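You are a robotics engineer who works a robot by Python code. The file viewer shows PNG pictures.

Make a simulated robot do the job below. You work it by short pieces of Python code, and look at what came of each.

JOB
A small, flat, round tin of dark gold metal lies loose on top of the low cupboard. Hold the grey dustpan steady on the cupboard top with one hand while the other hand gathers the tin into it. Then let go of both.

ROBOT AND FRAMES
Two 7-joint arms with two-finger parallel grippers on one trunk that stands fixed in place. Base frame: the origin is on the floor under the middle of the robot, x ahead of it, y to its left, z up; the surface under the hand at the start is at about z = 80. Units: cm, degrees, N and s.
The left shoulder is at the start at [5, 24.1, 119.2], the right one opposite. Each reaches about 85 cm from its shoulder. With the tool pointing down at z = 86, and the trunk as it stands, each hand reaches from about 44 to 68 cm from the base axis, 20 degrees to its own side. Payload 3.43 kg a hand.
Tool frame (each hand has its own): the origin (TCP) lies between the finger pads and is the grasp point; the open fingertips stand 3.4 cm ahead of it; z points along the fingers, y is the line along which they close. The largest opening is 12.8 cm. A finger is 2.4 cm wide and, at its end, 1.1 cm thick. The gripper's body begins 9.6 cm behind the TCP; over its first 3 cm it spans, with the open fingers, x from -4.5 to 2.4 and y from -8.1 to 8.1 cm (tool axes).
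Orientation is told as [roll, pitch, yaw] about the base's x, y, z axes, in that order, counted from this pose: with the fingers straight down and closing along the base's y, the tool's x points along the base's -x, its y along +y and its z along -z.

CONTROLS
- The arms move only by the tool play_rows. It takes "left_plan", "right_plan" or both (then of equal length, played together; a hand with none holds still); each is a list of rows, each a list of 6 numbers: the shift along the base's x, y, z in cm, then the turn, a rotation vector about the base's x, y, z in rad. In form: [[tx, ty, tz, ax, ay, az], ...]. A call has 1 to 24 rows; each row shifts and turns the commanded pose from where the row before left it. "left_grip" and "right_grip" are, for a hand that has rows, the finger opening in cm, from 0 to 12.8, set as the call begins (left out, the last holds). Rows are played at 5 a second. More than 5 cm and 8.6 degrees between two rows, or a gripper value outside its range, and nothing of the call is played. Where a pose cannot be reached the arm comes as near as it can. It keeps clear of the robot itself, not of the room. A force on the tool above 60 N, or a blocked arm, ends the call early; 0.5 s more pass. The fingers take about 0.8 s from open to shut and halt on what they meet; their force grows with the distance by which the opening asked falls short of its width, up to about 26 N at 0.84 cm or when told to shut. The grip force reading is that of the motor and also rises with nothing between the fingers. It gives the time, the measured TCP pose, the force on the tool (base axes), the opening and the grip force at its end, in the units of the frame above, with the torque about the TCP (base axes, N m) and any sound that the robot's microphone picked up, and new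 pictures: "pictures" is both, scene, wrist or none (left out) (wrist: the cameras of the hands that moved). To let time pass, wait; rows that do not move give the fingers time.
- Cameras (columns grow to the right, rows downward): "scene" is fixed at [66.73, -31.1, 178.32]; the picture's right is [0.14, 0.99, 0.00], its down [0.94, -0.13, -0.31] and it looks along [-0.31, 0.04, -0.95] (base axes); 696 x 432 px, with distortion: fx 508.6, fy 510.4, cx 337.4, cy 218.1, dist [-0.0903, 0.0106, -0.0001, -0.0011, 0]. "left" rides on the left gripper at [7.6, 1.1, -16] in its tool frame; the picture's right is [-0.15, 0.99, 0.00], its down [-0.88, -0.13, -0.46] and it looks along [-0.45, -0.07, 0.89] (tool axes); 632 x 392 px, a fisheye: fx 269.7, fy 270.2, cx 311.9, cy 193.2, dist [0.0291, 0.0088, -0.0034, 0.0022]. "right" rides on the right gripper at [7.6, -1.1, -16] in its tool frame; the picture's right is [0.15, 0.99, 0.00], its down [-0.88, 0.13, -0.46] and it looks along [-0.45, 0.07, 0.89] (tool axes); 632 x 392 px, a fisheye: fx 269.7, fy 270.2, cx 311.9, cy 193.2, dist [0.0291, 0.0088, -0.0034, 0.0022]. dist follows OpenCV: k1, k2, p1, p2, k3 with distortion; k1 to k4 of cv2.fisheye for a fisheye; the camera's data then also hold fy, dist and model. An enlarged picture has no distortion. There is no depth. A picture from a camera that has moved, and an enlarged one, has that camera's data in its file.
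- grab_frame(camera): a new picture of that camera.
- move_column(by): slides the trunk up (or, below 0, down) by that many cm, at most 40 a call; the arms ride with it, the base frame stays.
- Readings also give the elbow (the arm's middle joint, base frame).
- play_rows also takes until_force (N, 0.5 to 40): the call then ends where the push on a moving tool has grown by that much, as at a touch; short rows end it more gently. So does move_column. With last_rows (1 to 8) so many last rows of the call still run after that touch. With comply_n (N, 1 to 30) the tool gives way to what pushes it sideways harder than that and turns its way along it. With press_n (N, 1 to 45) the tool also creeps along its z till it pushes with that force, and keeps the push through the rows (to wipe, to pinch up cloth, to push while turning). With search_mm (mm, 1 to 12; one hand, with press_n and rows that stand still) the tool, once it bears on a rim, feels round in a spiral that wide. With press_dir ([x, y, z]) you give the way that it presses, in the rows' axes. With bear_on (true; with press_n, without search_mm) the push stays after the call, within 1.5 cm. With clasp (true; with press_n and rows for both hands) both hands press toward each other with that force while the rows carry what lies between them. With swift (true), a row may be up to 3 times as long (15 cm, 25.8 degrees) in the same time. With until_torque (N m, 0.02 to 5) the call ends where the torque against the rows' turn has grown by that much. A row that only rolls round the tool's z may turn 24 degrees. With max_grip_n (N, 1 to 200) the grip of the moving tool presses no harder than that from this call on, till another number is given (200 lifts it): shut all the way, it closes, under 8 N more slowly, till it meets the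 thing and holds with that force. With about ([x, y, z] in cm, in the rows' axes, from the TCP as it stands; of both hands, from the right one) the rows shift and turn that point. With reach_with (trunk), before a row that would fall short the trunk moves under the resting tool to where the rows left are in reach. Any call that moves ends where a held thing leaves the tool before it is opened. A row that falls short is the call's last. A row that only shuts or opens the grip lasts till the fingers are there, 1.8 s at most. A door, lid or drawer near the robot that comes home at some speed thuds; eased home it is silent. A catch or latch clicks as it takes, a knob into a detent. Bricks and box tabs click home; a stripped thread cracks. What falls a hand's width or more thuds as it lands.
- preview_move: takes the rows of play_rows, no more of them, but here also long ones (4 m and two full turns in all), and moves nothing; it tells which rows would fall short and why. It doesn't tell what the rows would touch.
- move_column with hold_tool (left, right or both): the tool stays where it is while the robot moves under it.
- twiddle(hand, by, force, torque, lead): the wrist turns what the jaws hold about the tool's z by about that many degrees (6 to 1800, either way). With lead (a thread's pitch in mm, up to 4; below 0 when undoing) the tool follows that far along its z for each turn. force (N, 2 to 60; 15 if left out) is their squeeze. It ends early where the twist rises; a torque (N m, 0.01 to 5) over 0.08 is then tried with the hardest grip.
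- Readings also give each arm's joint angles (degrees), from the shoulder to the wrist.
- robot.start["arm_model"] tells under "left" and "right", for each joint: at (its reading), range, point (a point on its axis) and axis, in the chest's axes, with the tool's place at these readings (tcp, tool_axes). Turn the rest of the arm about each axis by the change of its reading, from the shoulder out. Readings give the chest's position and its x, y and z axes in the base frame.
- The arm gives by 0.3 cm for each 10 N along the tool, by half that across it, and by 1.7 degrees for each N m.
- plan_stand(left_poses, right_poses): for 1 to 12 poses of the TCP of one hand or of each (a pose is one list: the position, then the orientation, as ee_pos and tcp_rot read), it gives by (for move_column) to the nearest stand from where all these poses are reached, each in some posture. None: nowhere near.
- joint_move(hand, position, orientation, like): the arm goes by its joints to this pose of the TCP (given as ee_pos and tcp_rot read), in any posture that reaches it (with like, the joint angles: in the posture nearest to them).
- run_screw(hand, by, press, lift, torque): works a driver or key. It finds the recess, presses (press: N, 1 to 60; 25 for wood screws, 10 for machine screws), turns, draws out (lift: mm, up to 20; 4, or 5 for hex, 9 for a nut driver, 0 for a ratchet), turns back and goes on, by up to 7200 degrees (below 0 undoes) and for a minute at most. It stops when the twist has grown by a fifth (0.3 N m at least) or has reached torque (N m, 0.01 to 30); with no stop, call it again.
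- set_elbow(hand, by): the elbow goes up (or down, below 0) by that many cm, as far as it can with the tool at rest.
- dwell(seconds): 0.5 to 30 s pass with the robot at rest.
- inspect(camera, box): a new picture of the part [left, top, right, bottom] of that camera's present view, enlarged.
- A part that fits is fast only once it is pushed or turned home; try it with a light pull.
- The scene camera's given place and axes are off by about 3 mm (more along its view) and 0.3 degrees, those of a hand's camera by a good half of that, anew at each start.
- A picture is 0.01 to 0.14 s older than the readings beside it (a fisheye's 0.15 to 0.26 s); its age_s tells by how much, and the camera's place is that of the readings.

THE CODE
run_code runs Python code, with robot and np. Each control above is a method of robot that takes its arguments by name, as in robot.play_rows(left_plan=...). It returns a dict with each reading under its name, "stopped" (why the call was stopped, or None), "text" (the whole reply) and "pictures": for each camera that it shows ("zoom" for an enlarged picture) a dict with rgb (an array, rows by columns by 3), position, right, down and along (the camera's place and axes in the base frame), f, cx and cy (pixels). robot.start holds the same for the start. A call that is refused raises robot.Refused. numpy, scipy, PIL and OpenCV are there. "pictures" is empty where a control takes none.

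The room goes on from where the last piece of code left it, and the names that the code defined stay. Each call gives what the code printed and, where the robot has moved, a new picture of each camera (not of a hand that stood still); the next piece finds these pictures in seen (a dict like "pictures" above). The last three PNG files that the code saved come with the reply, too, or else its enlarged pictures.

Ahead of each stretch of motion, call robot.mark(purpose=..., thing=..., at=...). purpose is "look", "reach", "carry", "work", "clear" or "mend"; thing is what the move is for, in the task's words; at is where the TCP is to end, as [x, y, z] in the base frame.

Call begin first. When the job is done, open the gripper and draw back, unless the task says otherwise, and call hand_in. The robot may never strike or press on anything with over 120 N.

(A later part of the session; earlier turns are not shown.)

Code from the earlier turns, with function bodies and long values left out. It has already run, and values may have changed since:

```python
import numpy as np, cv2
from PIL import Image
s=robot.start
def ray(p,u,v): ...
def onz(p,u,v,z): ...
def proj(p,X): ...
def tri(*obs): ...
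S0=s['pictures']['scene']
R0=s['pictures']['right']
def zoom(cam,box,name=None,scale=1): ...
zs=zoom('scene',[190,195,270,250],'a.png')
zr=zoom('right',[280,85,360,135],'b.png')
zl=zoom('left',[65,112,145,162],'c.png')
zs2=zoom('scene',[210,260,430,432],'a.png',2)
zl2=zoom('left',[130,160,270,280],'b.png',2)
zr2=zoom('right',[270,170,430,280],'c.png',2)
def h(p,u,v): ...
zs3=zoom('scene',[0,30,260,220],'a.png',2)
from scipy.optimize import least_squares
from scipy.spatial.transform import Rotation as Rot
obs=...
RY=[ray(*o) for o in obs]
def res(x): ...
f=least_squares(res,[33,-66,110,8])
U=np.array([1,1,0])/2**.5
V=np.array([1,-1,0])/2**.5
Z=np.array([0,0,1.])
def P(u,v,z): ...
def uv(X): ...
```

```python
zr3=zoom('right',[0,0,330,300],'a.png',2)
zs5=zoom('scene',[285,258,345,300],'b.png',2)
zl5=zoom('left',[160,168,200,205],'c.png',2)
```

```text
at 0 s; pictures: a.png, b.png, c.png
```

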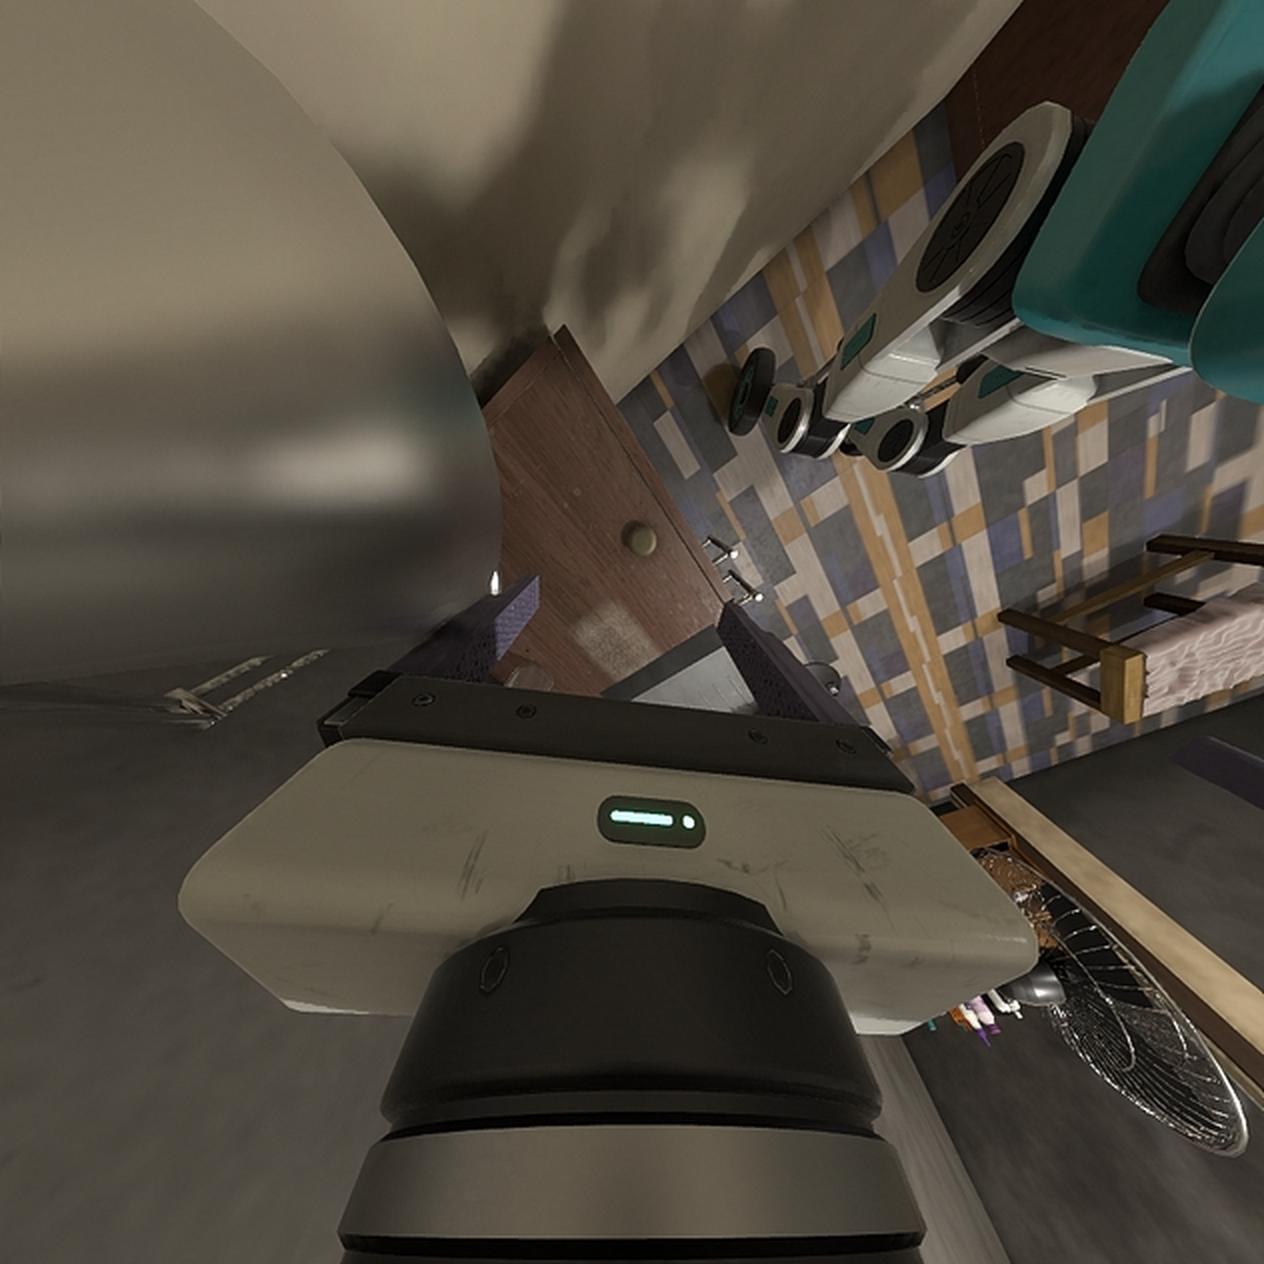

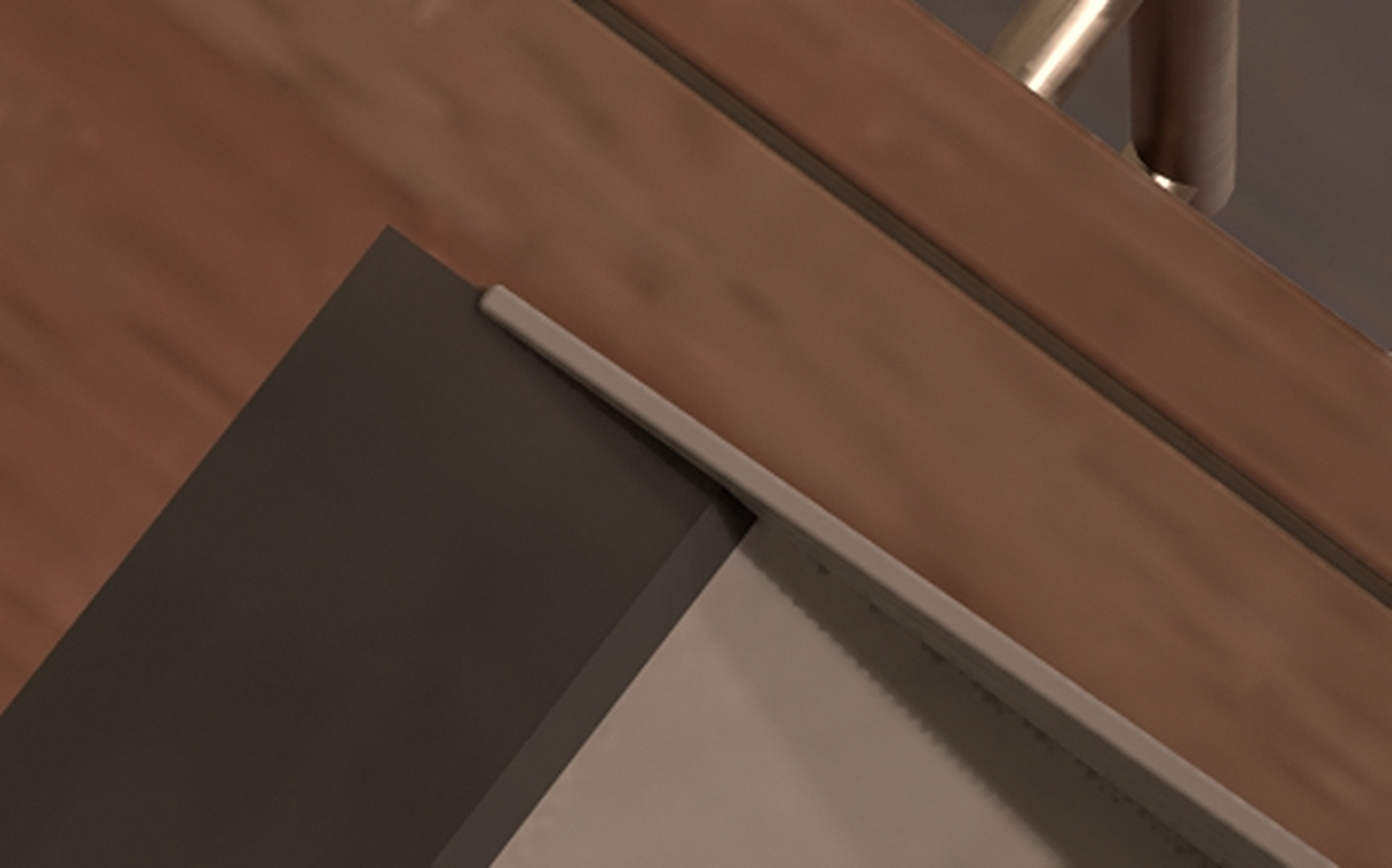

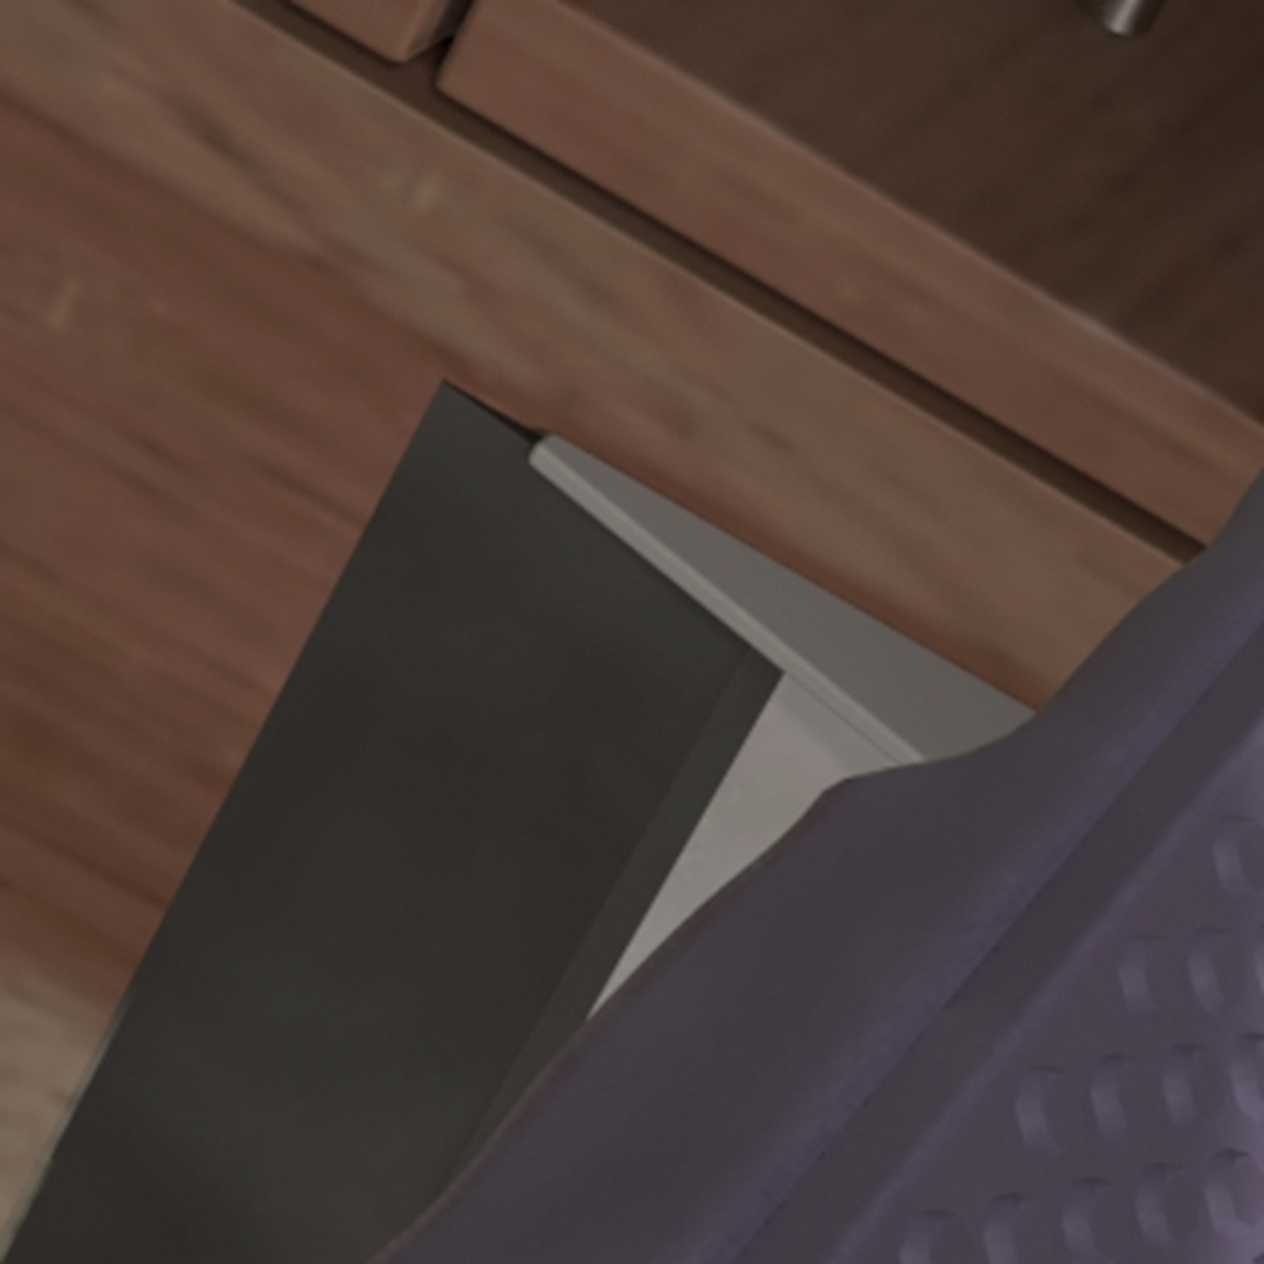

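```python
from scipy.spatial.transform import Slerp
from scipy.interpolate import PchipInterpolator
def E(r): return Rot.from_euler('xyz',r,degrees=True)
def path(wps,n,ease=True):
    """wps: list of (pos, Rot); smooth path in n rows"""
    Ps=np.array([w[0] for w in wps],float);Rs=Rot.concatenate([w[1] for w in wps])
    d=[max(np.linalg.norm(Ps[i+1]-Ps[i]),(Rs[i+1]*Rs[i].inv()).magnitude()*20,1e-3) for i in range(len(wps)-1)]
    t=np.r_[0,np.cumsum(d)];t/=t[-1]
    if ease:
        k=np.arange(n)+.5; w=np.minimum(1,np.minimum(k,n-k)/max(1,n*.25)); q=np.r_[0,np.cumsum(w)];q/=q[-1]
    else: q=np.linspace(0,1,n+1)
    pp=PchipInterpolator(t,Ps)(q);rr=Slerp(t,Rs)(np.clip(q,0,1))
    return [list(map(float,np.r_[pp[i+1]-pp[i],(rr[i+1]*rr[i].inv()).as_rotvec()])) for i in range(n)]
def mx(rows):
    a=np.array(rows);return np.linalg.norm(a[:,:3],axis=1).max().round(2),np.degrees(np.linalg.norm(a[:,3:],axis=1).max()).round(1)
def cur(r,hand): return (np.array(r[hand+'_ee_pos'],float),E(r[hand+'_tcp_rot']))
T0=np.diag([-1.,1,-1])
def axes(R): return R.as_matrix()@T0
RL=E([0,-50,-45]);zL=axes(RL)[:,2]
G=P(27.7,60.5,84.3)
RR=E([0,12,30]);print(axes(RR)[:,2])
D=np.array([np.cos(np.radians(30)),np.sin(np.radians(30)),0])
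tin=np.array([33.6,-49.3,80])
for drop in (14,18):
    dz=Z*drop
    L=path([cur(s,'left'),(G-11*zL+dz,RL)],10,False)+path([(G-11*zL,RL),(G,RL)],4,False)+[[0]*6]*10
    A=np.array([38.5,-45.5,107.7]);B=tin-3.3*D+Z*4+dz;C=tin+27*D+Z*4.5+dz
    Rr=path([cur(s,'right'),(A,RR)],10,False)+path([(A,RR),(B,RR)],4,False)+path([(B,RR),(C,E([0,0,35]))],10,False)
    print(drop,robot.preview_move(left_plan=L,right_plan=Rr)['text'])
```

```text
[-0.18005681 -0.10395585 -0.9781476 ]
14 every row is in reach
18 every row is in reach
at 0 s; pictures: scene
```

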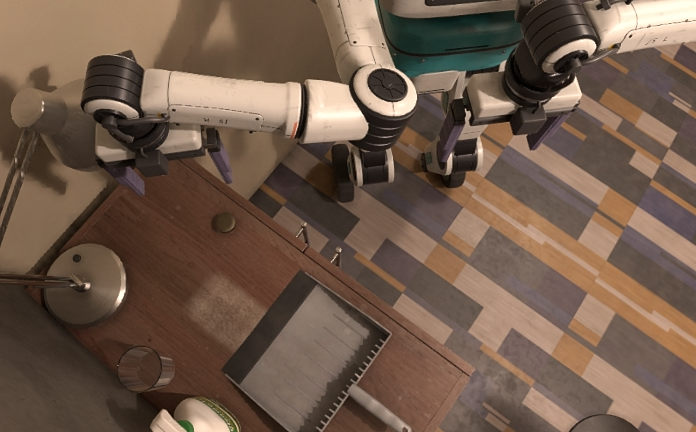

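```python
def box(x,y,z): return np.array([[a,b,c] for a in np.linspace(*x,5) for b in np.linspace(*y,9) for c in np.linspace(*z,4)])
HP=np.vstack([box((-4.5,2.4),(-6.8,6.8),(-14,-9.6)),box((5.5,10),(-3.4,1.2),(-20,-15))])
SH=np.array([27.3,-62.1,114.3])
def clear(p,R):
    M=axes(R);W=HP@M.T+p
    return round(float(np.linalg.norm(W-SH,axis=1).min()-6.6),1),round(float(np.linalg.norm(p-23.6*M[:,2]-SH)-6.6-6),1)
def roll(p,R,rows):
    out=[]
    for r_ in rows:
        p=p+np.array(r_[:3]);R=Rot.from_rotvec(r_[3:])*R;out.append((p,R))
    return out
drop=17
A=np.array([35.8,-46.0,107.0])
p0,r0=cur(s,'right')
Rr=path([(p0,r0),(A,RR)],14)
L=path([cur(s,'left'),(G-11*zL+Z*drop,RL)],14)
print(mx(Rr),mx(L),clear(p0,r0),[clear(*q) for q in roll(p0,r0,Rr)])
print([clear(A-Z*k,RR) for k in range(0,18,2)], clear(tin-3.3*D+Z*3.9,RR))
pv=robot.preview_move(left_plan=L,right_plan=Rr)['text'];print(pv)
if 'every row' in pv:
    robot.mark(purpose='reach',thing='grey dustpan',at=[float(x) for x in G-11*zL+Z*drop])
    r=robot.play_rows(left_plan=L,right_plan=Rr,left_grip=5.0,right_grip=2.2);print(r['text'])
```

```text
(np.float64(0.47), np.float64(3.0)) (np.float64(2.25), np.float64(6.3)) (0.4, 9.0) [(0.5, 9.1), (0.8, 9.3), (1.3, 9.6), (2.1, 10.1), (2.8, 10.6), (3.6, 11.1), (4.4, 11.7), (5.2, 12.2), (6.1, 12.8), (6.7, 13.4), (7.1, 14.1), (7.5, 14.5), (7.7, 14.8), (7.7, 14.9)]
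[(7.7, 14.9), (6.5, 13.8), (5.5, 12.8), (4.7, 11.9), (4.3, 11.2), (4.2, 10.6), (4.5, 10.2), (4.8, 10.0), (5.2, 9.9)] (3.7, 4.7)
every row is in reach
clock: 3.3
left_ee_pos: [56.23, -17.25, 108.22]
left_tcp_rot: [0.1, -49.6, -44.8]
left_force: [-0.4, 0.2, -0.2]
left_torque: [-0.01, 0.0, -0.01]
left_opening: 5.06
left_grip_force: 0.1
left_joint angles: [103.6, 3.8, -98.7, 83.3, 68.7, -45.3, 49.6]
left_elbow: [35.12, 24.01, 126.2]
right_ee_pos: [35.65, -46.08, 107.01]
right_tcp_rot: [0.0, 12.0, 30.0]
right_force: [-0.9, -0.9, -0.5]
right_torque: [0.0, -0.01, 0.01]
right_opening: 2.24
right_grip_force: 0.1
right_joint angles: [91.9, -19.5, 72.0, 101.7, 72.9, 102.8, 63.6]
right_elbow: [34.78, -15.78, 120.83]
left joints allow a turn about the tool's z of: [230.0, -70.0]
right joints allow a turn about the tool's z of: [110.0, -10.0]
trunk travel left (down, up): [-36.3, 3.8]
chest position: [-0.02, 0.05, 119.13]
chest axes: [[1.0, 0.0, 0.0001], [0.0, 1.0, 0.0], [-0.0001, 0.0, 1.0]]
at 3 s; pictures: scene, right, left
```

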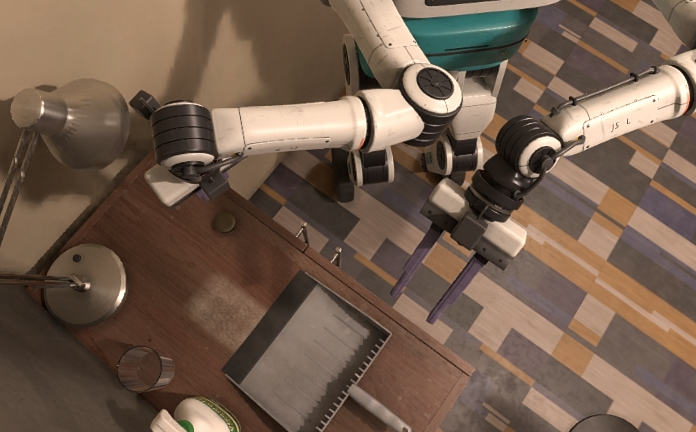

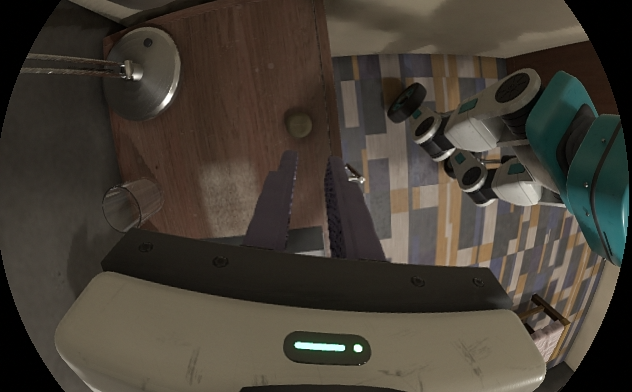

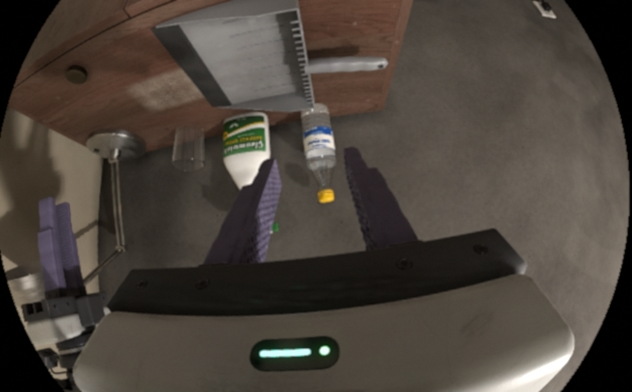

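```python
S1,R1,L1=seen['scene'],seen['right'],seen['left']
za=zoom('scene',[0,50,250,220])
im=za['rgb'].copy()
rng=np.random.default_rng(0);q=rng.normal(size=(400,3));q/=np.linalg.norm(q,axis=1)[:,None]
hull=cv2.convexHull(proj(za,SH+6.6*q).astype(np.int32));cv2.polylines(im,[hull],True,(255,0,0),1)
p,R=cur(r,'right')
for a in proj(za,HP@axes(R).T+p): cv2.circle(im,tuple(a.astype(int)),0,(0,255,0),-1)
Image.fromarray(im).resize((1392,868),Image.LANCZOS).save('a.png')
zb=zoom('left',[140,0,330,125],'b.png',2)
zc=zoom('left',[55,55,100,95],'c.png',1)
```

```text
at 3 s; pictures: a.png, b.png, c.png
```

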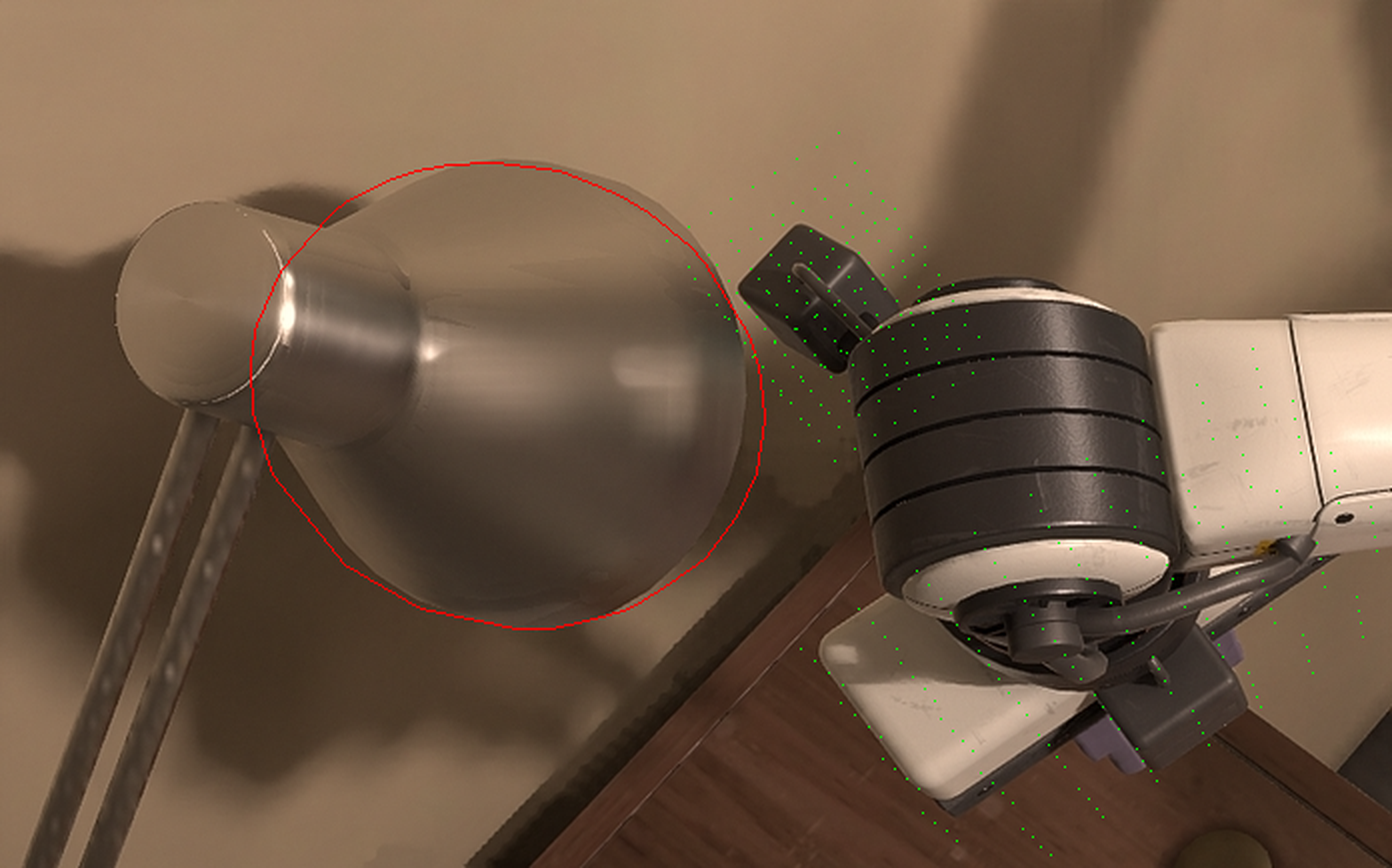

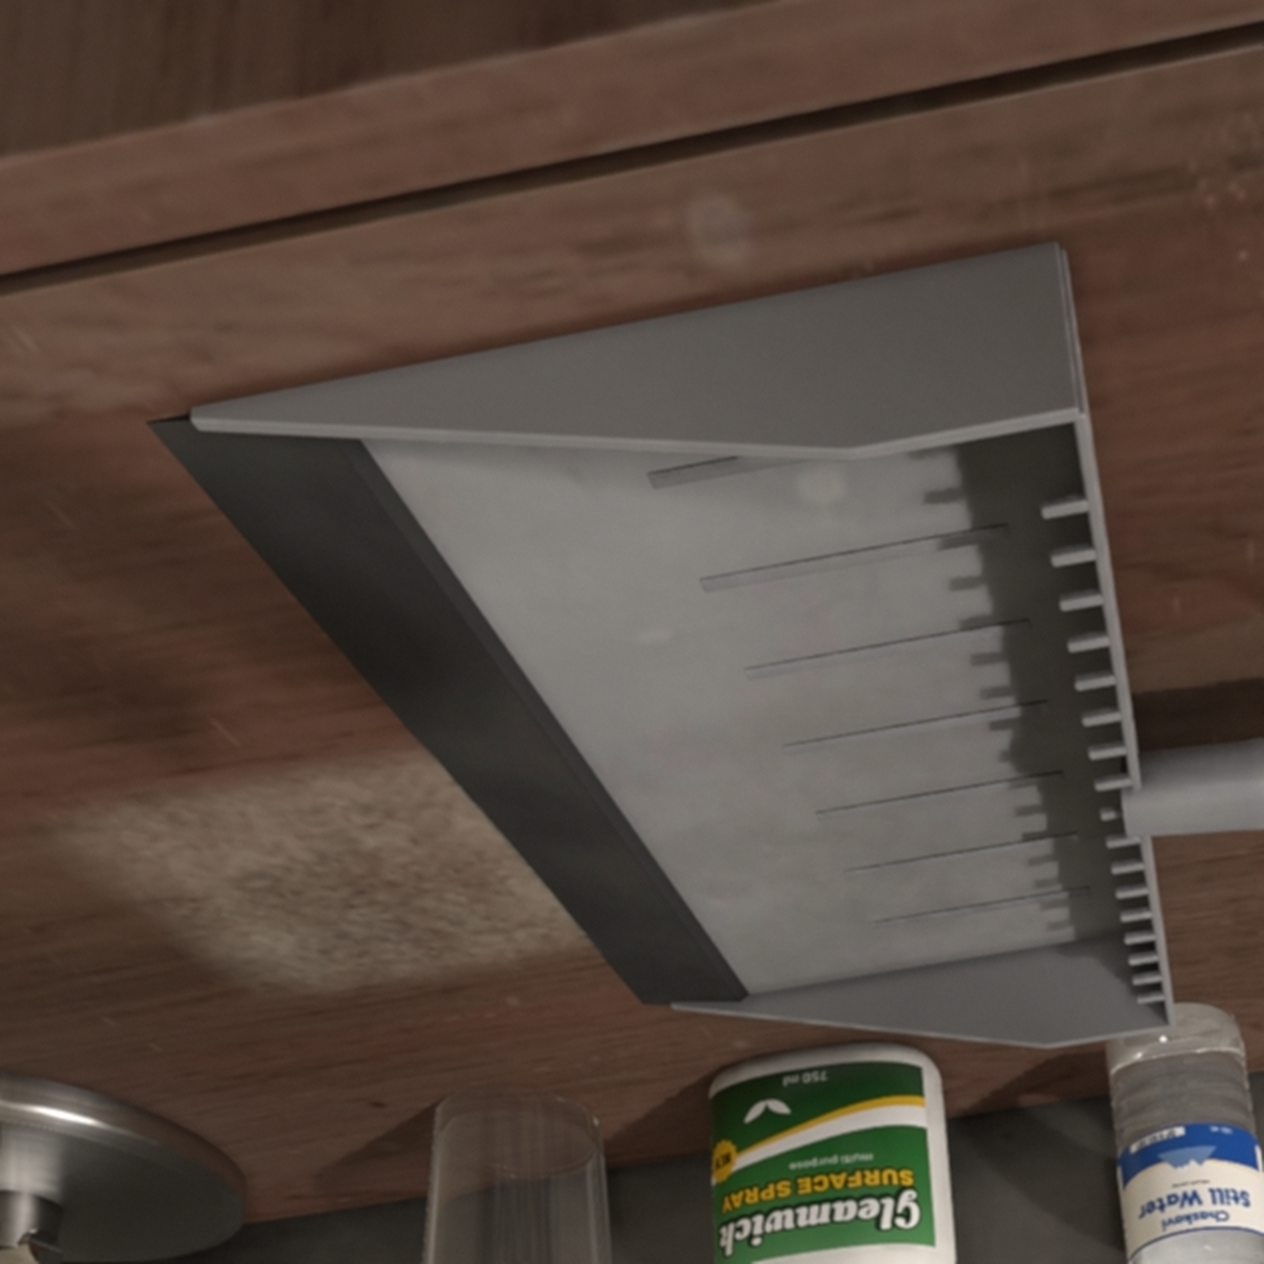

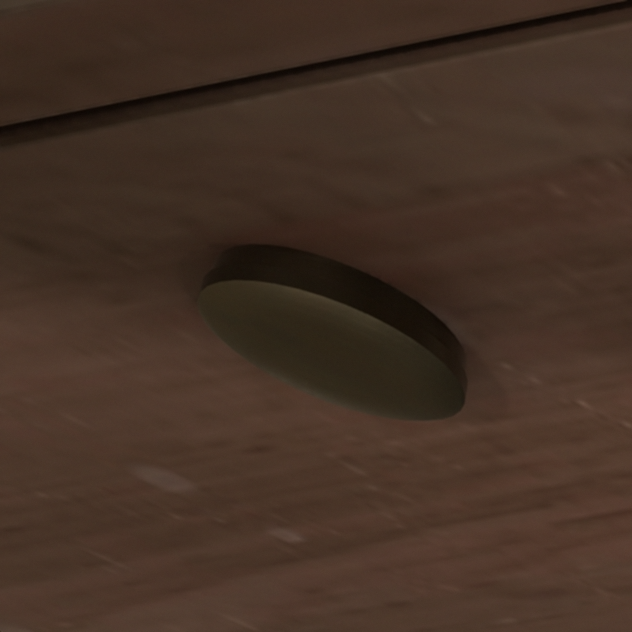

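```python
print('back top near',uv(tri(h(zl2,1116,731),h(zb,1082,414))[0]),uv(tri(h(zs2,1052,366),h(zl2,1116,731),h(zb,1082,414))[0]))
print('tooth1',uv(tri(h(zl2,1044,762),h(zb,1043,513))[0]),'tooth7',uv(tri(h(zl2,919,923),h(zb,1089,754))[0]))
print('lip near',uv(tri(h(zl2,467,242),h(zr2,862,316),h(zb,148,422))[0]),'lip far',uv(tri(h(zl2,173,808),h(zr2,102,781),h(zb,642,1003))[0]))
print('tin top',tri((zr,320,343),(zl,353,341),(zc,332,350)))
print('back bottom',uv(tri(h(zl2,1151,636),h(zb,1062,245))[0]))
robot.mark(purpose='reach',thing='grey dustpan',at=[float(x) for x in G-11*zL])
r=robot.move_column(by=-drop);print(r['text'])
```

```text
back top near [28.27 56.84 84.91] [28.16 56.64 85.17]
tooth1 [27.09 58.53 85.4 ] tooth7 [27.09 65.97 85.29]
lip near [ 6.75 57.01 80.02] lip far [ 6.75 81.15 80.1 ]
tin top (array([ 33.69, -49.35,  81.21]), [0.07, 0.06, 0.01])
back bottom [28.31 56.75 80.29]
clock: 6.2
left_ee_pos: [56.26, -17.26, 91.42]
left_tcp_rot: [0.0, -49.6, -44.7]
left_force: [0.5, 0.1, 0.0]
left_torque: [-0.03, -0.03, 0.02]
left_opening: 5.06
left_grip_force: 0.1
left_joint angles: [104.0, 3.7, -99.2, 83.3, 69.0, -45.0, 49.9]
left_elbow: [34.97, 24.17, 109.5]
right_ee_pos: [35.82, -46.13, 90.12]
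right_tcp_rot: [-0.1, 12.0, 30.0]
right_force: [0.0, 0.3, 0.0]
right_torque: [-0.04, 0.02, -0.01]
right_opening: 2.24
right_grip_force: 0.0
right_joint angles: [91.9, -19.5, 72.1, 101.8, 73.0, 102.7, 63.6]
right_elbow: [34.72, -15.63, 103.91]
trunk travel left (down, up): [-19.3, 20.8]
chest position: [0.04, 0.0, 102.29]
chest axes: [[1.0, 0.0, 0.0001], [0.0, 1.0, 0.0], [-0.0001, 0.0, 1.0]]
at 6 s; pictures: scene, right, left
```

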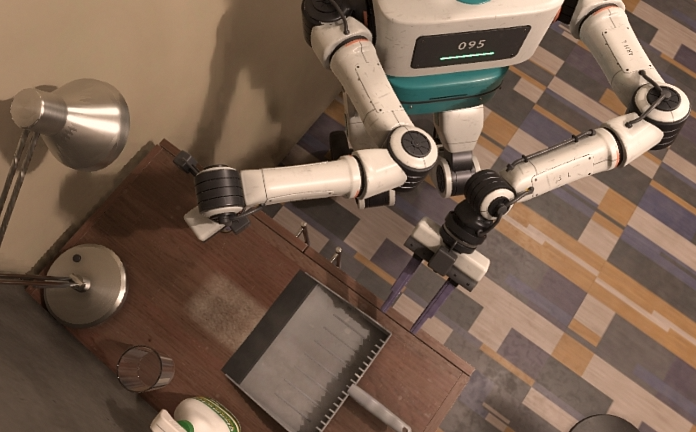

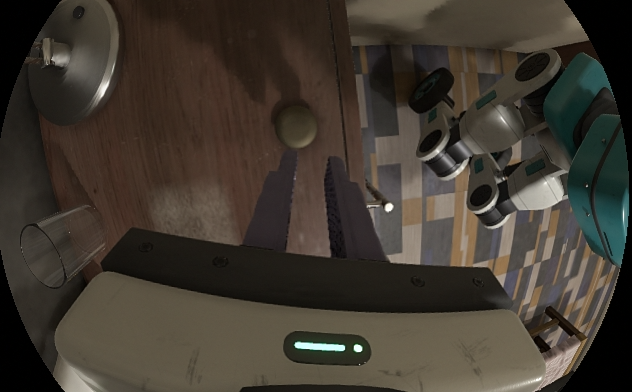

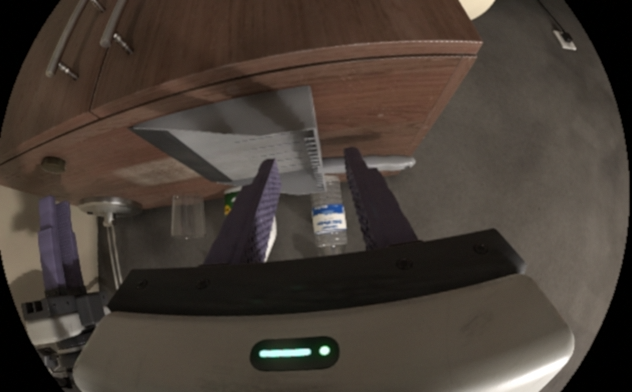

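```python
zd=zoom('left',[265,75,365,200],'a.png',2)
ze=zoom('left',[120,100,250,200],'b.png',2)
zf=zoom('right',[260,90,335,165])
zg=zoom('left',[35,148,75,182])
Image.fromarray(np.hstack([zf['rgb'],zg['rgb']])).save('c.png')
```

```text
at 6 s; pictures: a.png, b.png, c.png
```

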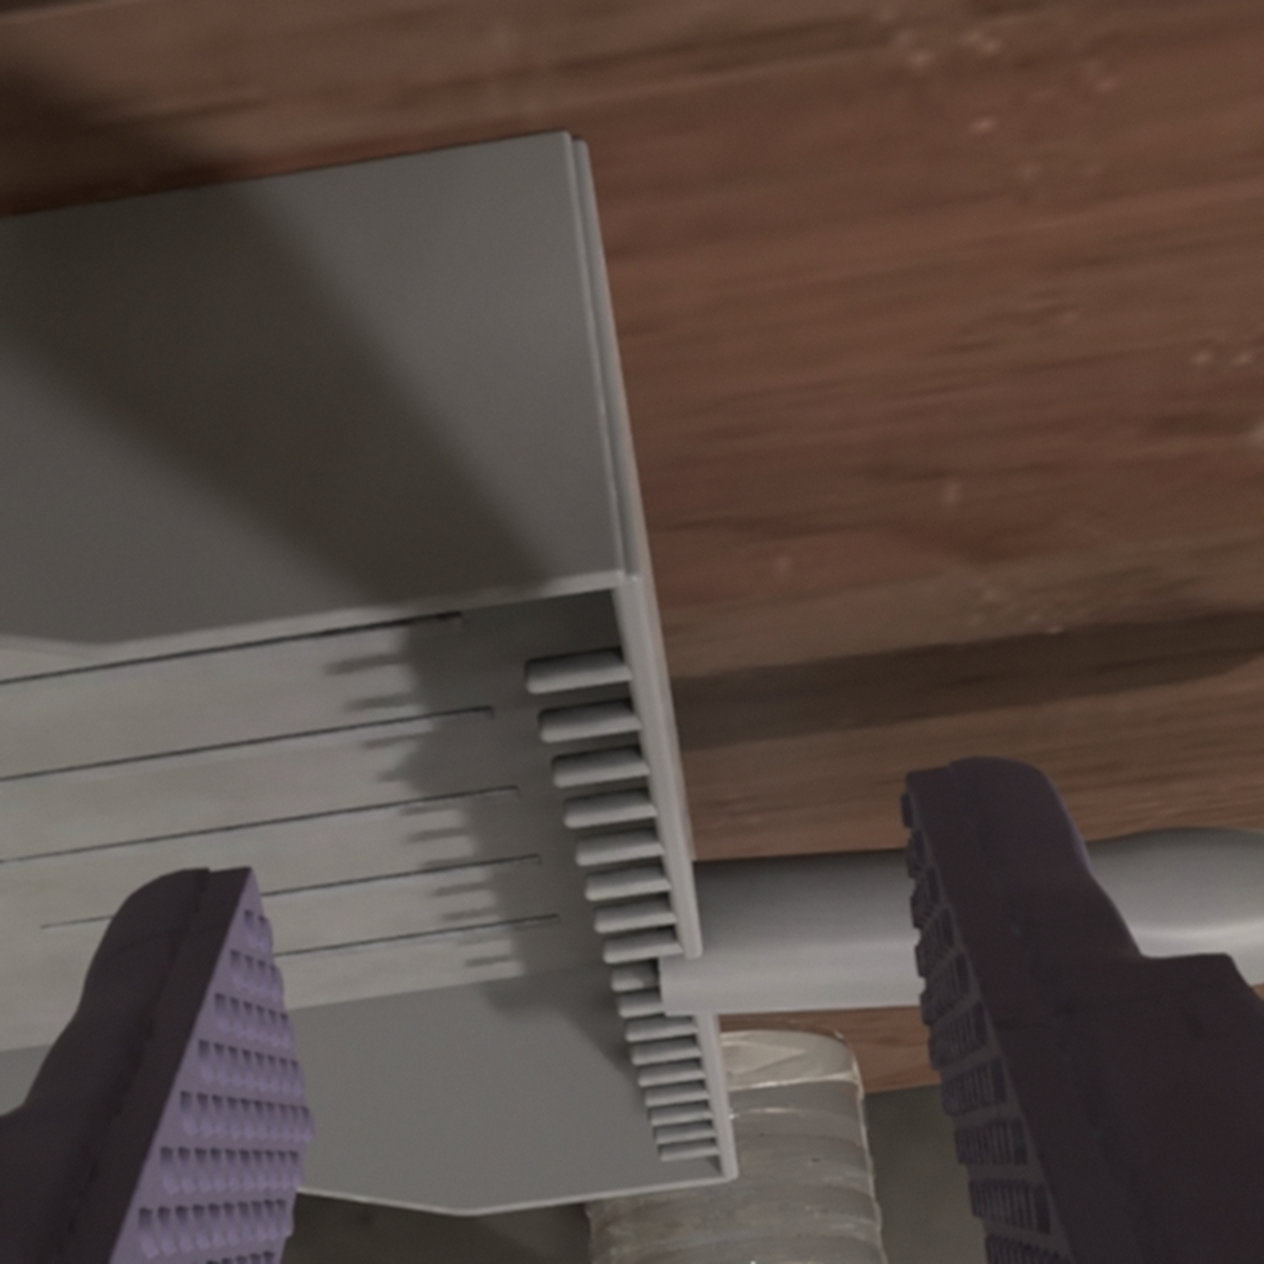

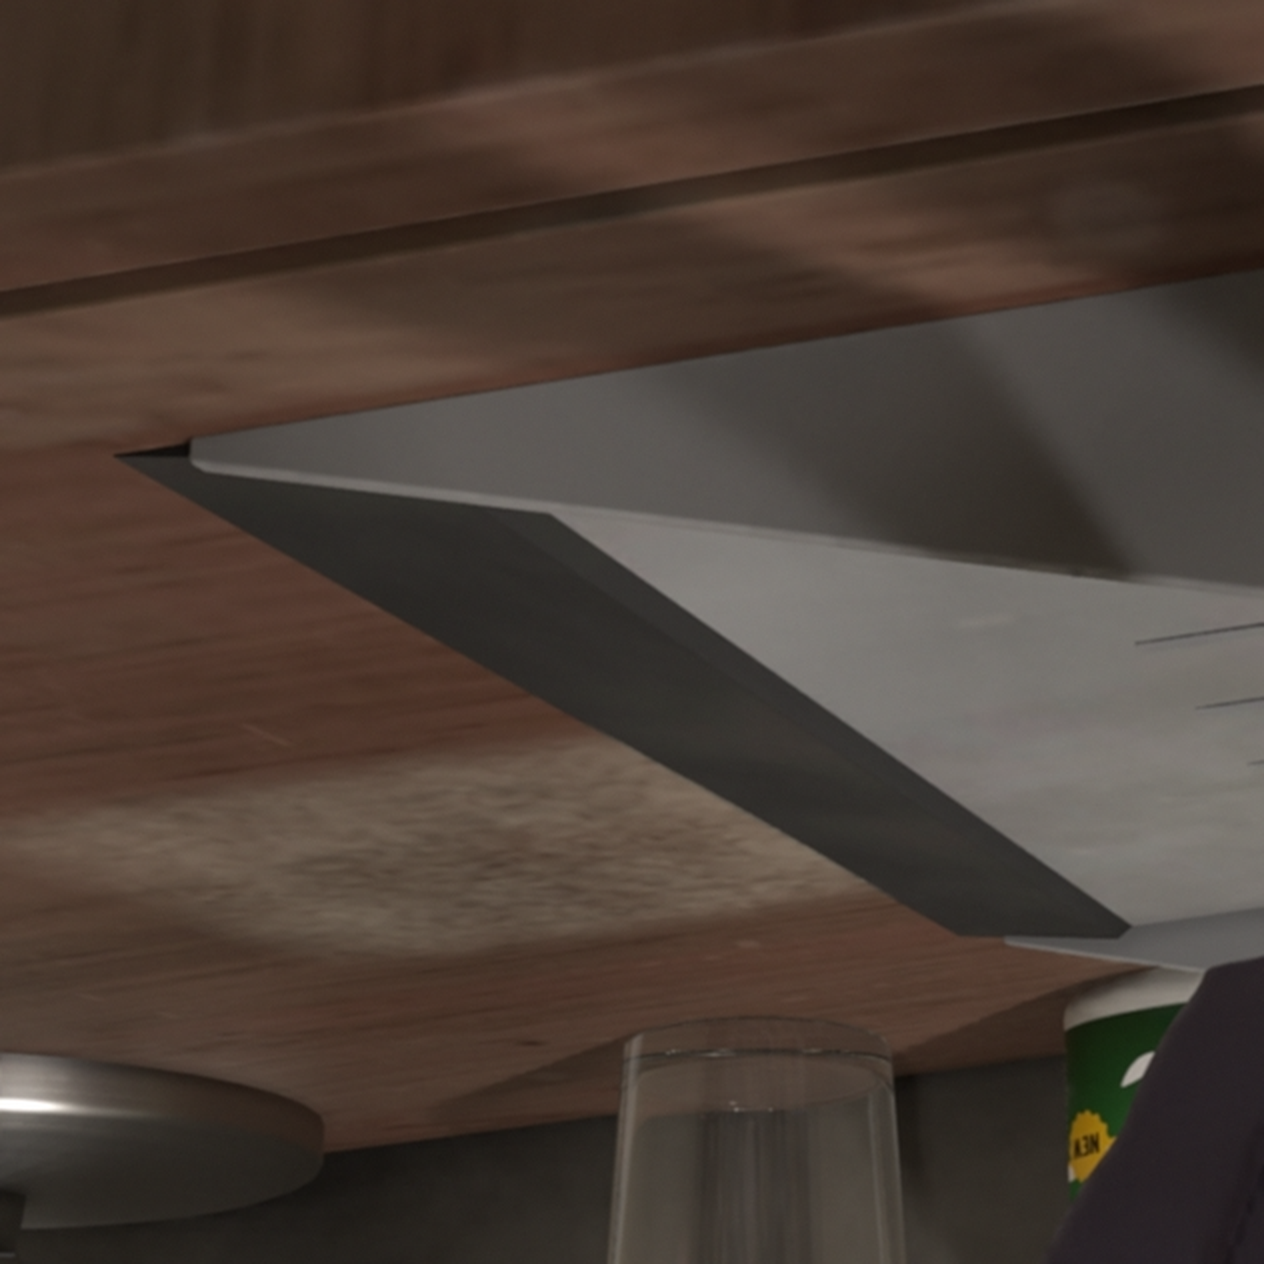

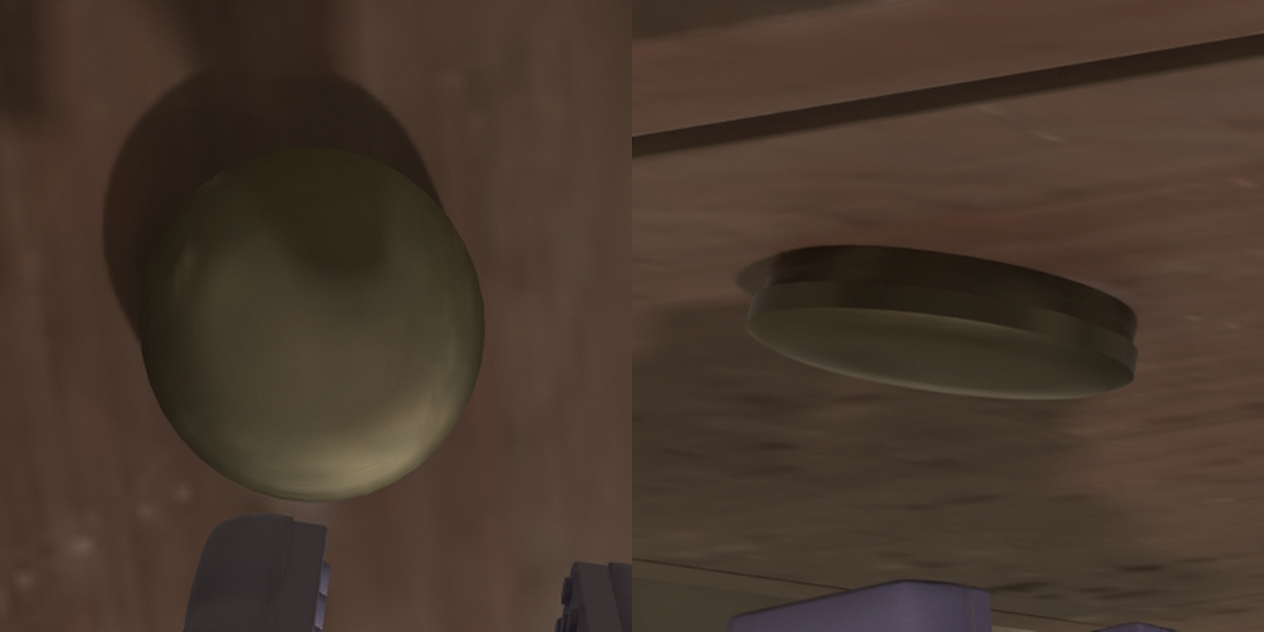

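```python
def onv(p,a,b,v):
    o,d=ray(p,a,b);return uv(o+d*(v-o@V)/(d@V))
def T(*o):
    X,e=tri(*o);return uv(X),e
print('back top',T(h(zl2,1116,731),h(zb,1082,414),h(zd,628,579)))
print('back bottom',T(h(zl2,1151,636),h(zb,1062,245),h(zd,575,134)))
print('tooth1',T(h(zl2,1044,762),h(zb,1043,513),h(zd,528,685)),'tooth7',T(h(zl2,919,923),h(zb,1089,754),h(zd,596,927)))
print('far top',T(h(zb,1171,1025),h(zd,732,1176)))
ln,_=T(h(zl2,467,242),h(zr2,862,316),h(zb,148,422),h(ze,113,456));lf,_2=T(h(zl2,173,808),h(zr2,102,781),h(zb,642,1003),h(ze,958,935))
print('lip',ln,_,lf,_2)
print('near profile',[onv(*h(ze,*q),ln[1]) for q in [(113,456),(190,457),(190,442)]])
print('far profile',[onv(*h(ze,*q),lf[1]) for q in [(958,935),(1121,937),(1131,927)]])
print('far profile zb',[onv(*h(zb,*q),lf[1]) for q in [(642,1003),(741,1001),(749,995)]])
print('scratch',T(h(zr2,463,349),h(zl2,179,364),h(zb,227,735),h(ze,268,736)))
print('rib2 start',T(h(zr2,861,724),h(zb,702,584),h(ze,1137,644)))
X,e=tri((zf,313,325),(zr,320,343),(zc,332,350),(zg,941-632,353));print('tin top',X,e, tri((zf,313,325),(zr,320,343)),onz(zf,313,325,81.1))
print('diam',344/zf['f']*((X-zf['position'])@zf['along']))
im=zg['rgb'].copy();a=np.linspace(0,6.28,60)
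for zz,c in ((80.05,(255,0,0)),(X[2],(0,255,0))):
    for q in proj(zg,np.c_[X[0]+2.05*np.cos(a),X[1]+2.05*np.sin(a),zz+0*a]): cv2.circle(im,tuple(q.astype(int)),1,c,-1)
Image.fromarray(im).save('a.png')
zh=zoom('left',[25,185,95,290],'b.png')
p,R=cur(r,'right');M=axes(R);im=zh['rgb'].copy()
for q in proj(zh,[p+M@np.array([x,y,3.4]) for x in(-1.2,1.2) for y in (-2.2,-1.1,1.1,2.2)]): cv2.circle(im,tuple(q.astype(int)),1,(255,0,0),-1)
Image.fromarray(im).resize((1264,1264),Image.LANCZOS).save('b.png')
```

```text
back top (array([28.28, 57.01, 84.69]), [0.03, 0.03, 0.02])
back bottom (array([28.33, 57.01, 79.88]), [0.06, 0.04, 0.04])
tooth1 (array([27.12, 59.11, 84.67]), [0.12, 0.07, 0.07]) tooth7 (array([27.11, 66.54, 84.73]), [0.09, 0.07, 0.04])
far top (array([28.26, 81.36, 84.67]), [0.05, 0.05])
lip [ 6.71 56.97 80.02] [0.03, 0.09, 0.03, 0.12] [ 6.73 81.15 80.08] [0.06, 0.03, 0.06, 0.06]
near profile [array([ 6.55, 56.97, 79.92]), array([ 7.67, 56.97, 80.12]), array([ 7.65, 56.97, 79.89])]
far profile [array([ 6.68, 81.15, 80.04]), array([10.95, 81.15, 80.68]), array([11.22, 81.15, 80.45])]
far profile zb [array([ 6.72, 81.15, 80.15]), array([10.9 , 81.15, 80.77]), array([11.25, 81.15, 80.55])]
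scratch (array([ 1.64, 65.41, 80.03]), [0.05, 0.07, 0.09, 0.1])
rib2 start (array([17.58, 63.23, 80.9 ]), [0.51, 0.47, 0.93])
tin top [ 33.64 -49.3   81.25] [0.06, 0.12, 0.04, 0.12] (array([ 33.62, -49.33,  81.84]), [0.08, 0.08]) [ 33.60810836 -49.25939314  81.1       ]
diam 4.114120271231448
at 6 s; pictures: a.png, b.png
```

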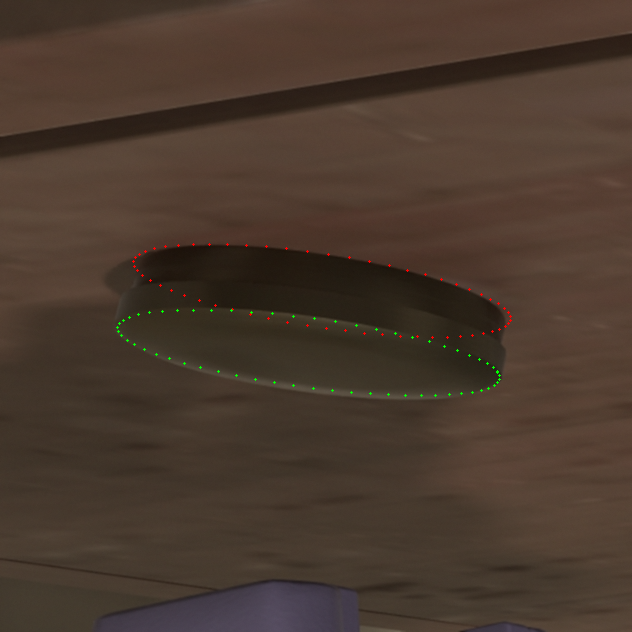

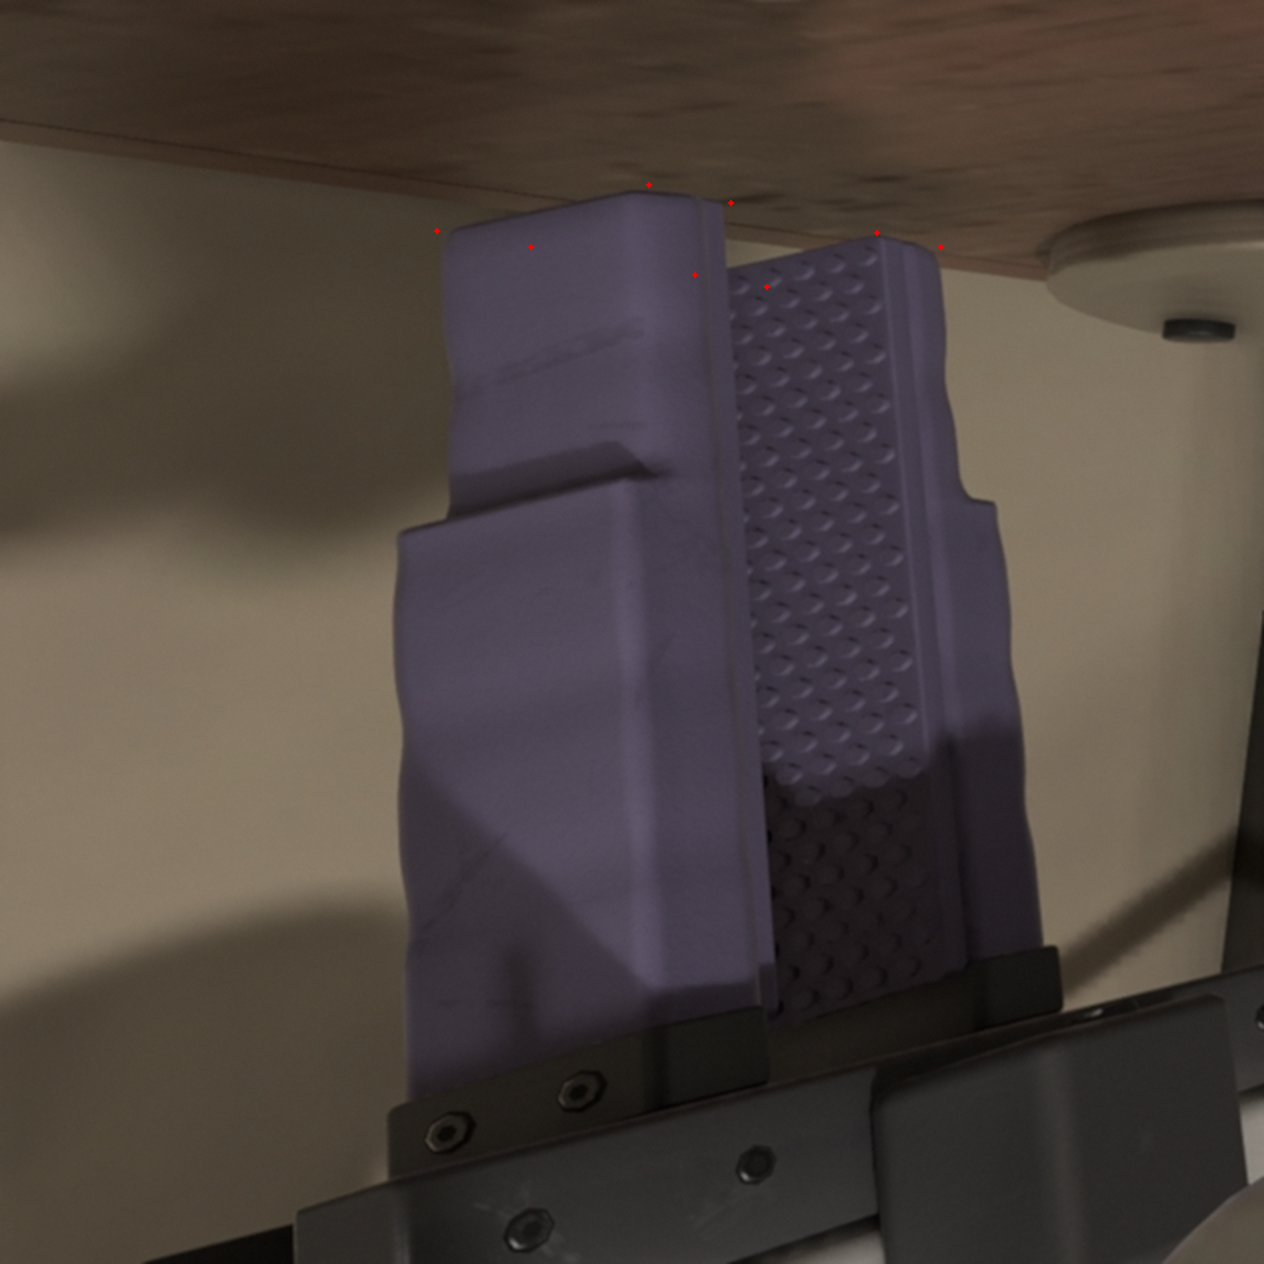

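```python
tin=np.array([33.62,-49.28,80.0])
yaw=25;D=np.array([np.cos(np.radians(yaw)),np.sin(np.radians(yaw)),0]);RR=E([0,12,yaw])
RLg=Rot.from_rotvec(V*np.radians(0.5))*RL
G=P(28.05,61.0,84.1)
B=tin-3.5*D+Z*3.95
p0,r0=cur(r,'right')
Rr=path([(p0,r0),(tin-3.2*D+Z*6.3,RR),(B,RR)],12)
L=path([cur(r,'left'),(G,RLg)],12)
print(mx(Rr),mx(L),[clear(*q) for q in roll(p0,r0,Rr)])
pv=robot.preview_move(left_plan=L,right_plan=Rr)['text'];print(pv)
if 'every row' in pv and min(min(clear(*q)) for q in roll(p0,r0,Rr))>2:
    robot.mark(purpose='reach',thing='grey dustpan',at=[float(x) for x in G])
    r=robot.play_rows(left_plan=L,right_plan=Rr);print(r['text'])
    print(uv(r['left_ee_pos']),B)
```

```text
(np.float64(1.37), np.float64(0.7)) (np.float64(1.29), np.float64(0.1)) [(5.0, 9.6), (4.3, 8.8), (3.3, 7.6), (2.4, 6.4), (1.8, 5.4), (1.5, 4.6), (1.6, 4.1), (1.9, 3.8), (2.5, 3.9), (3.2, 4.1), (3.7, 4.4), (3.9, 4.4)]
every row is in reach
at 6 s; pictures: scene
```

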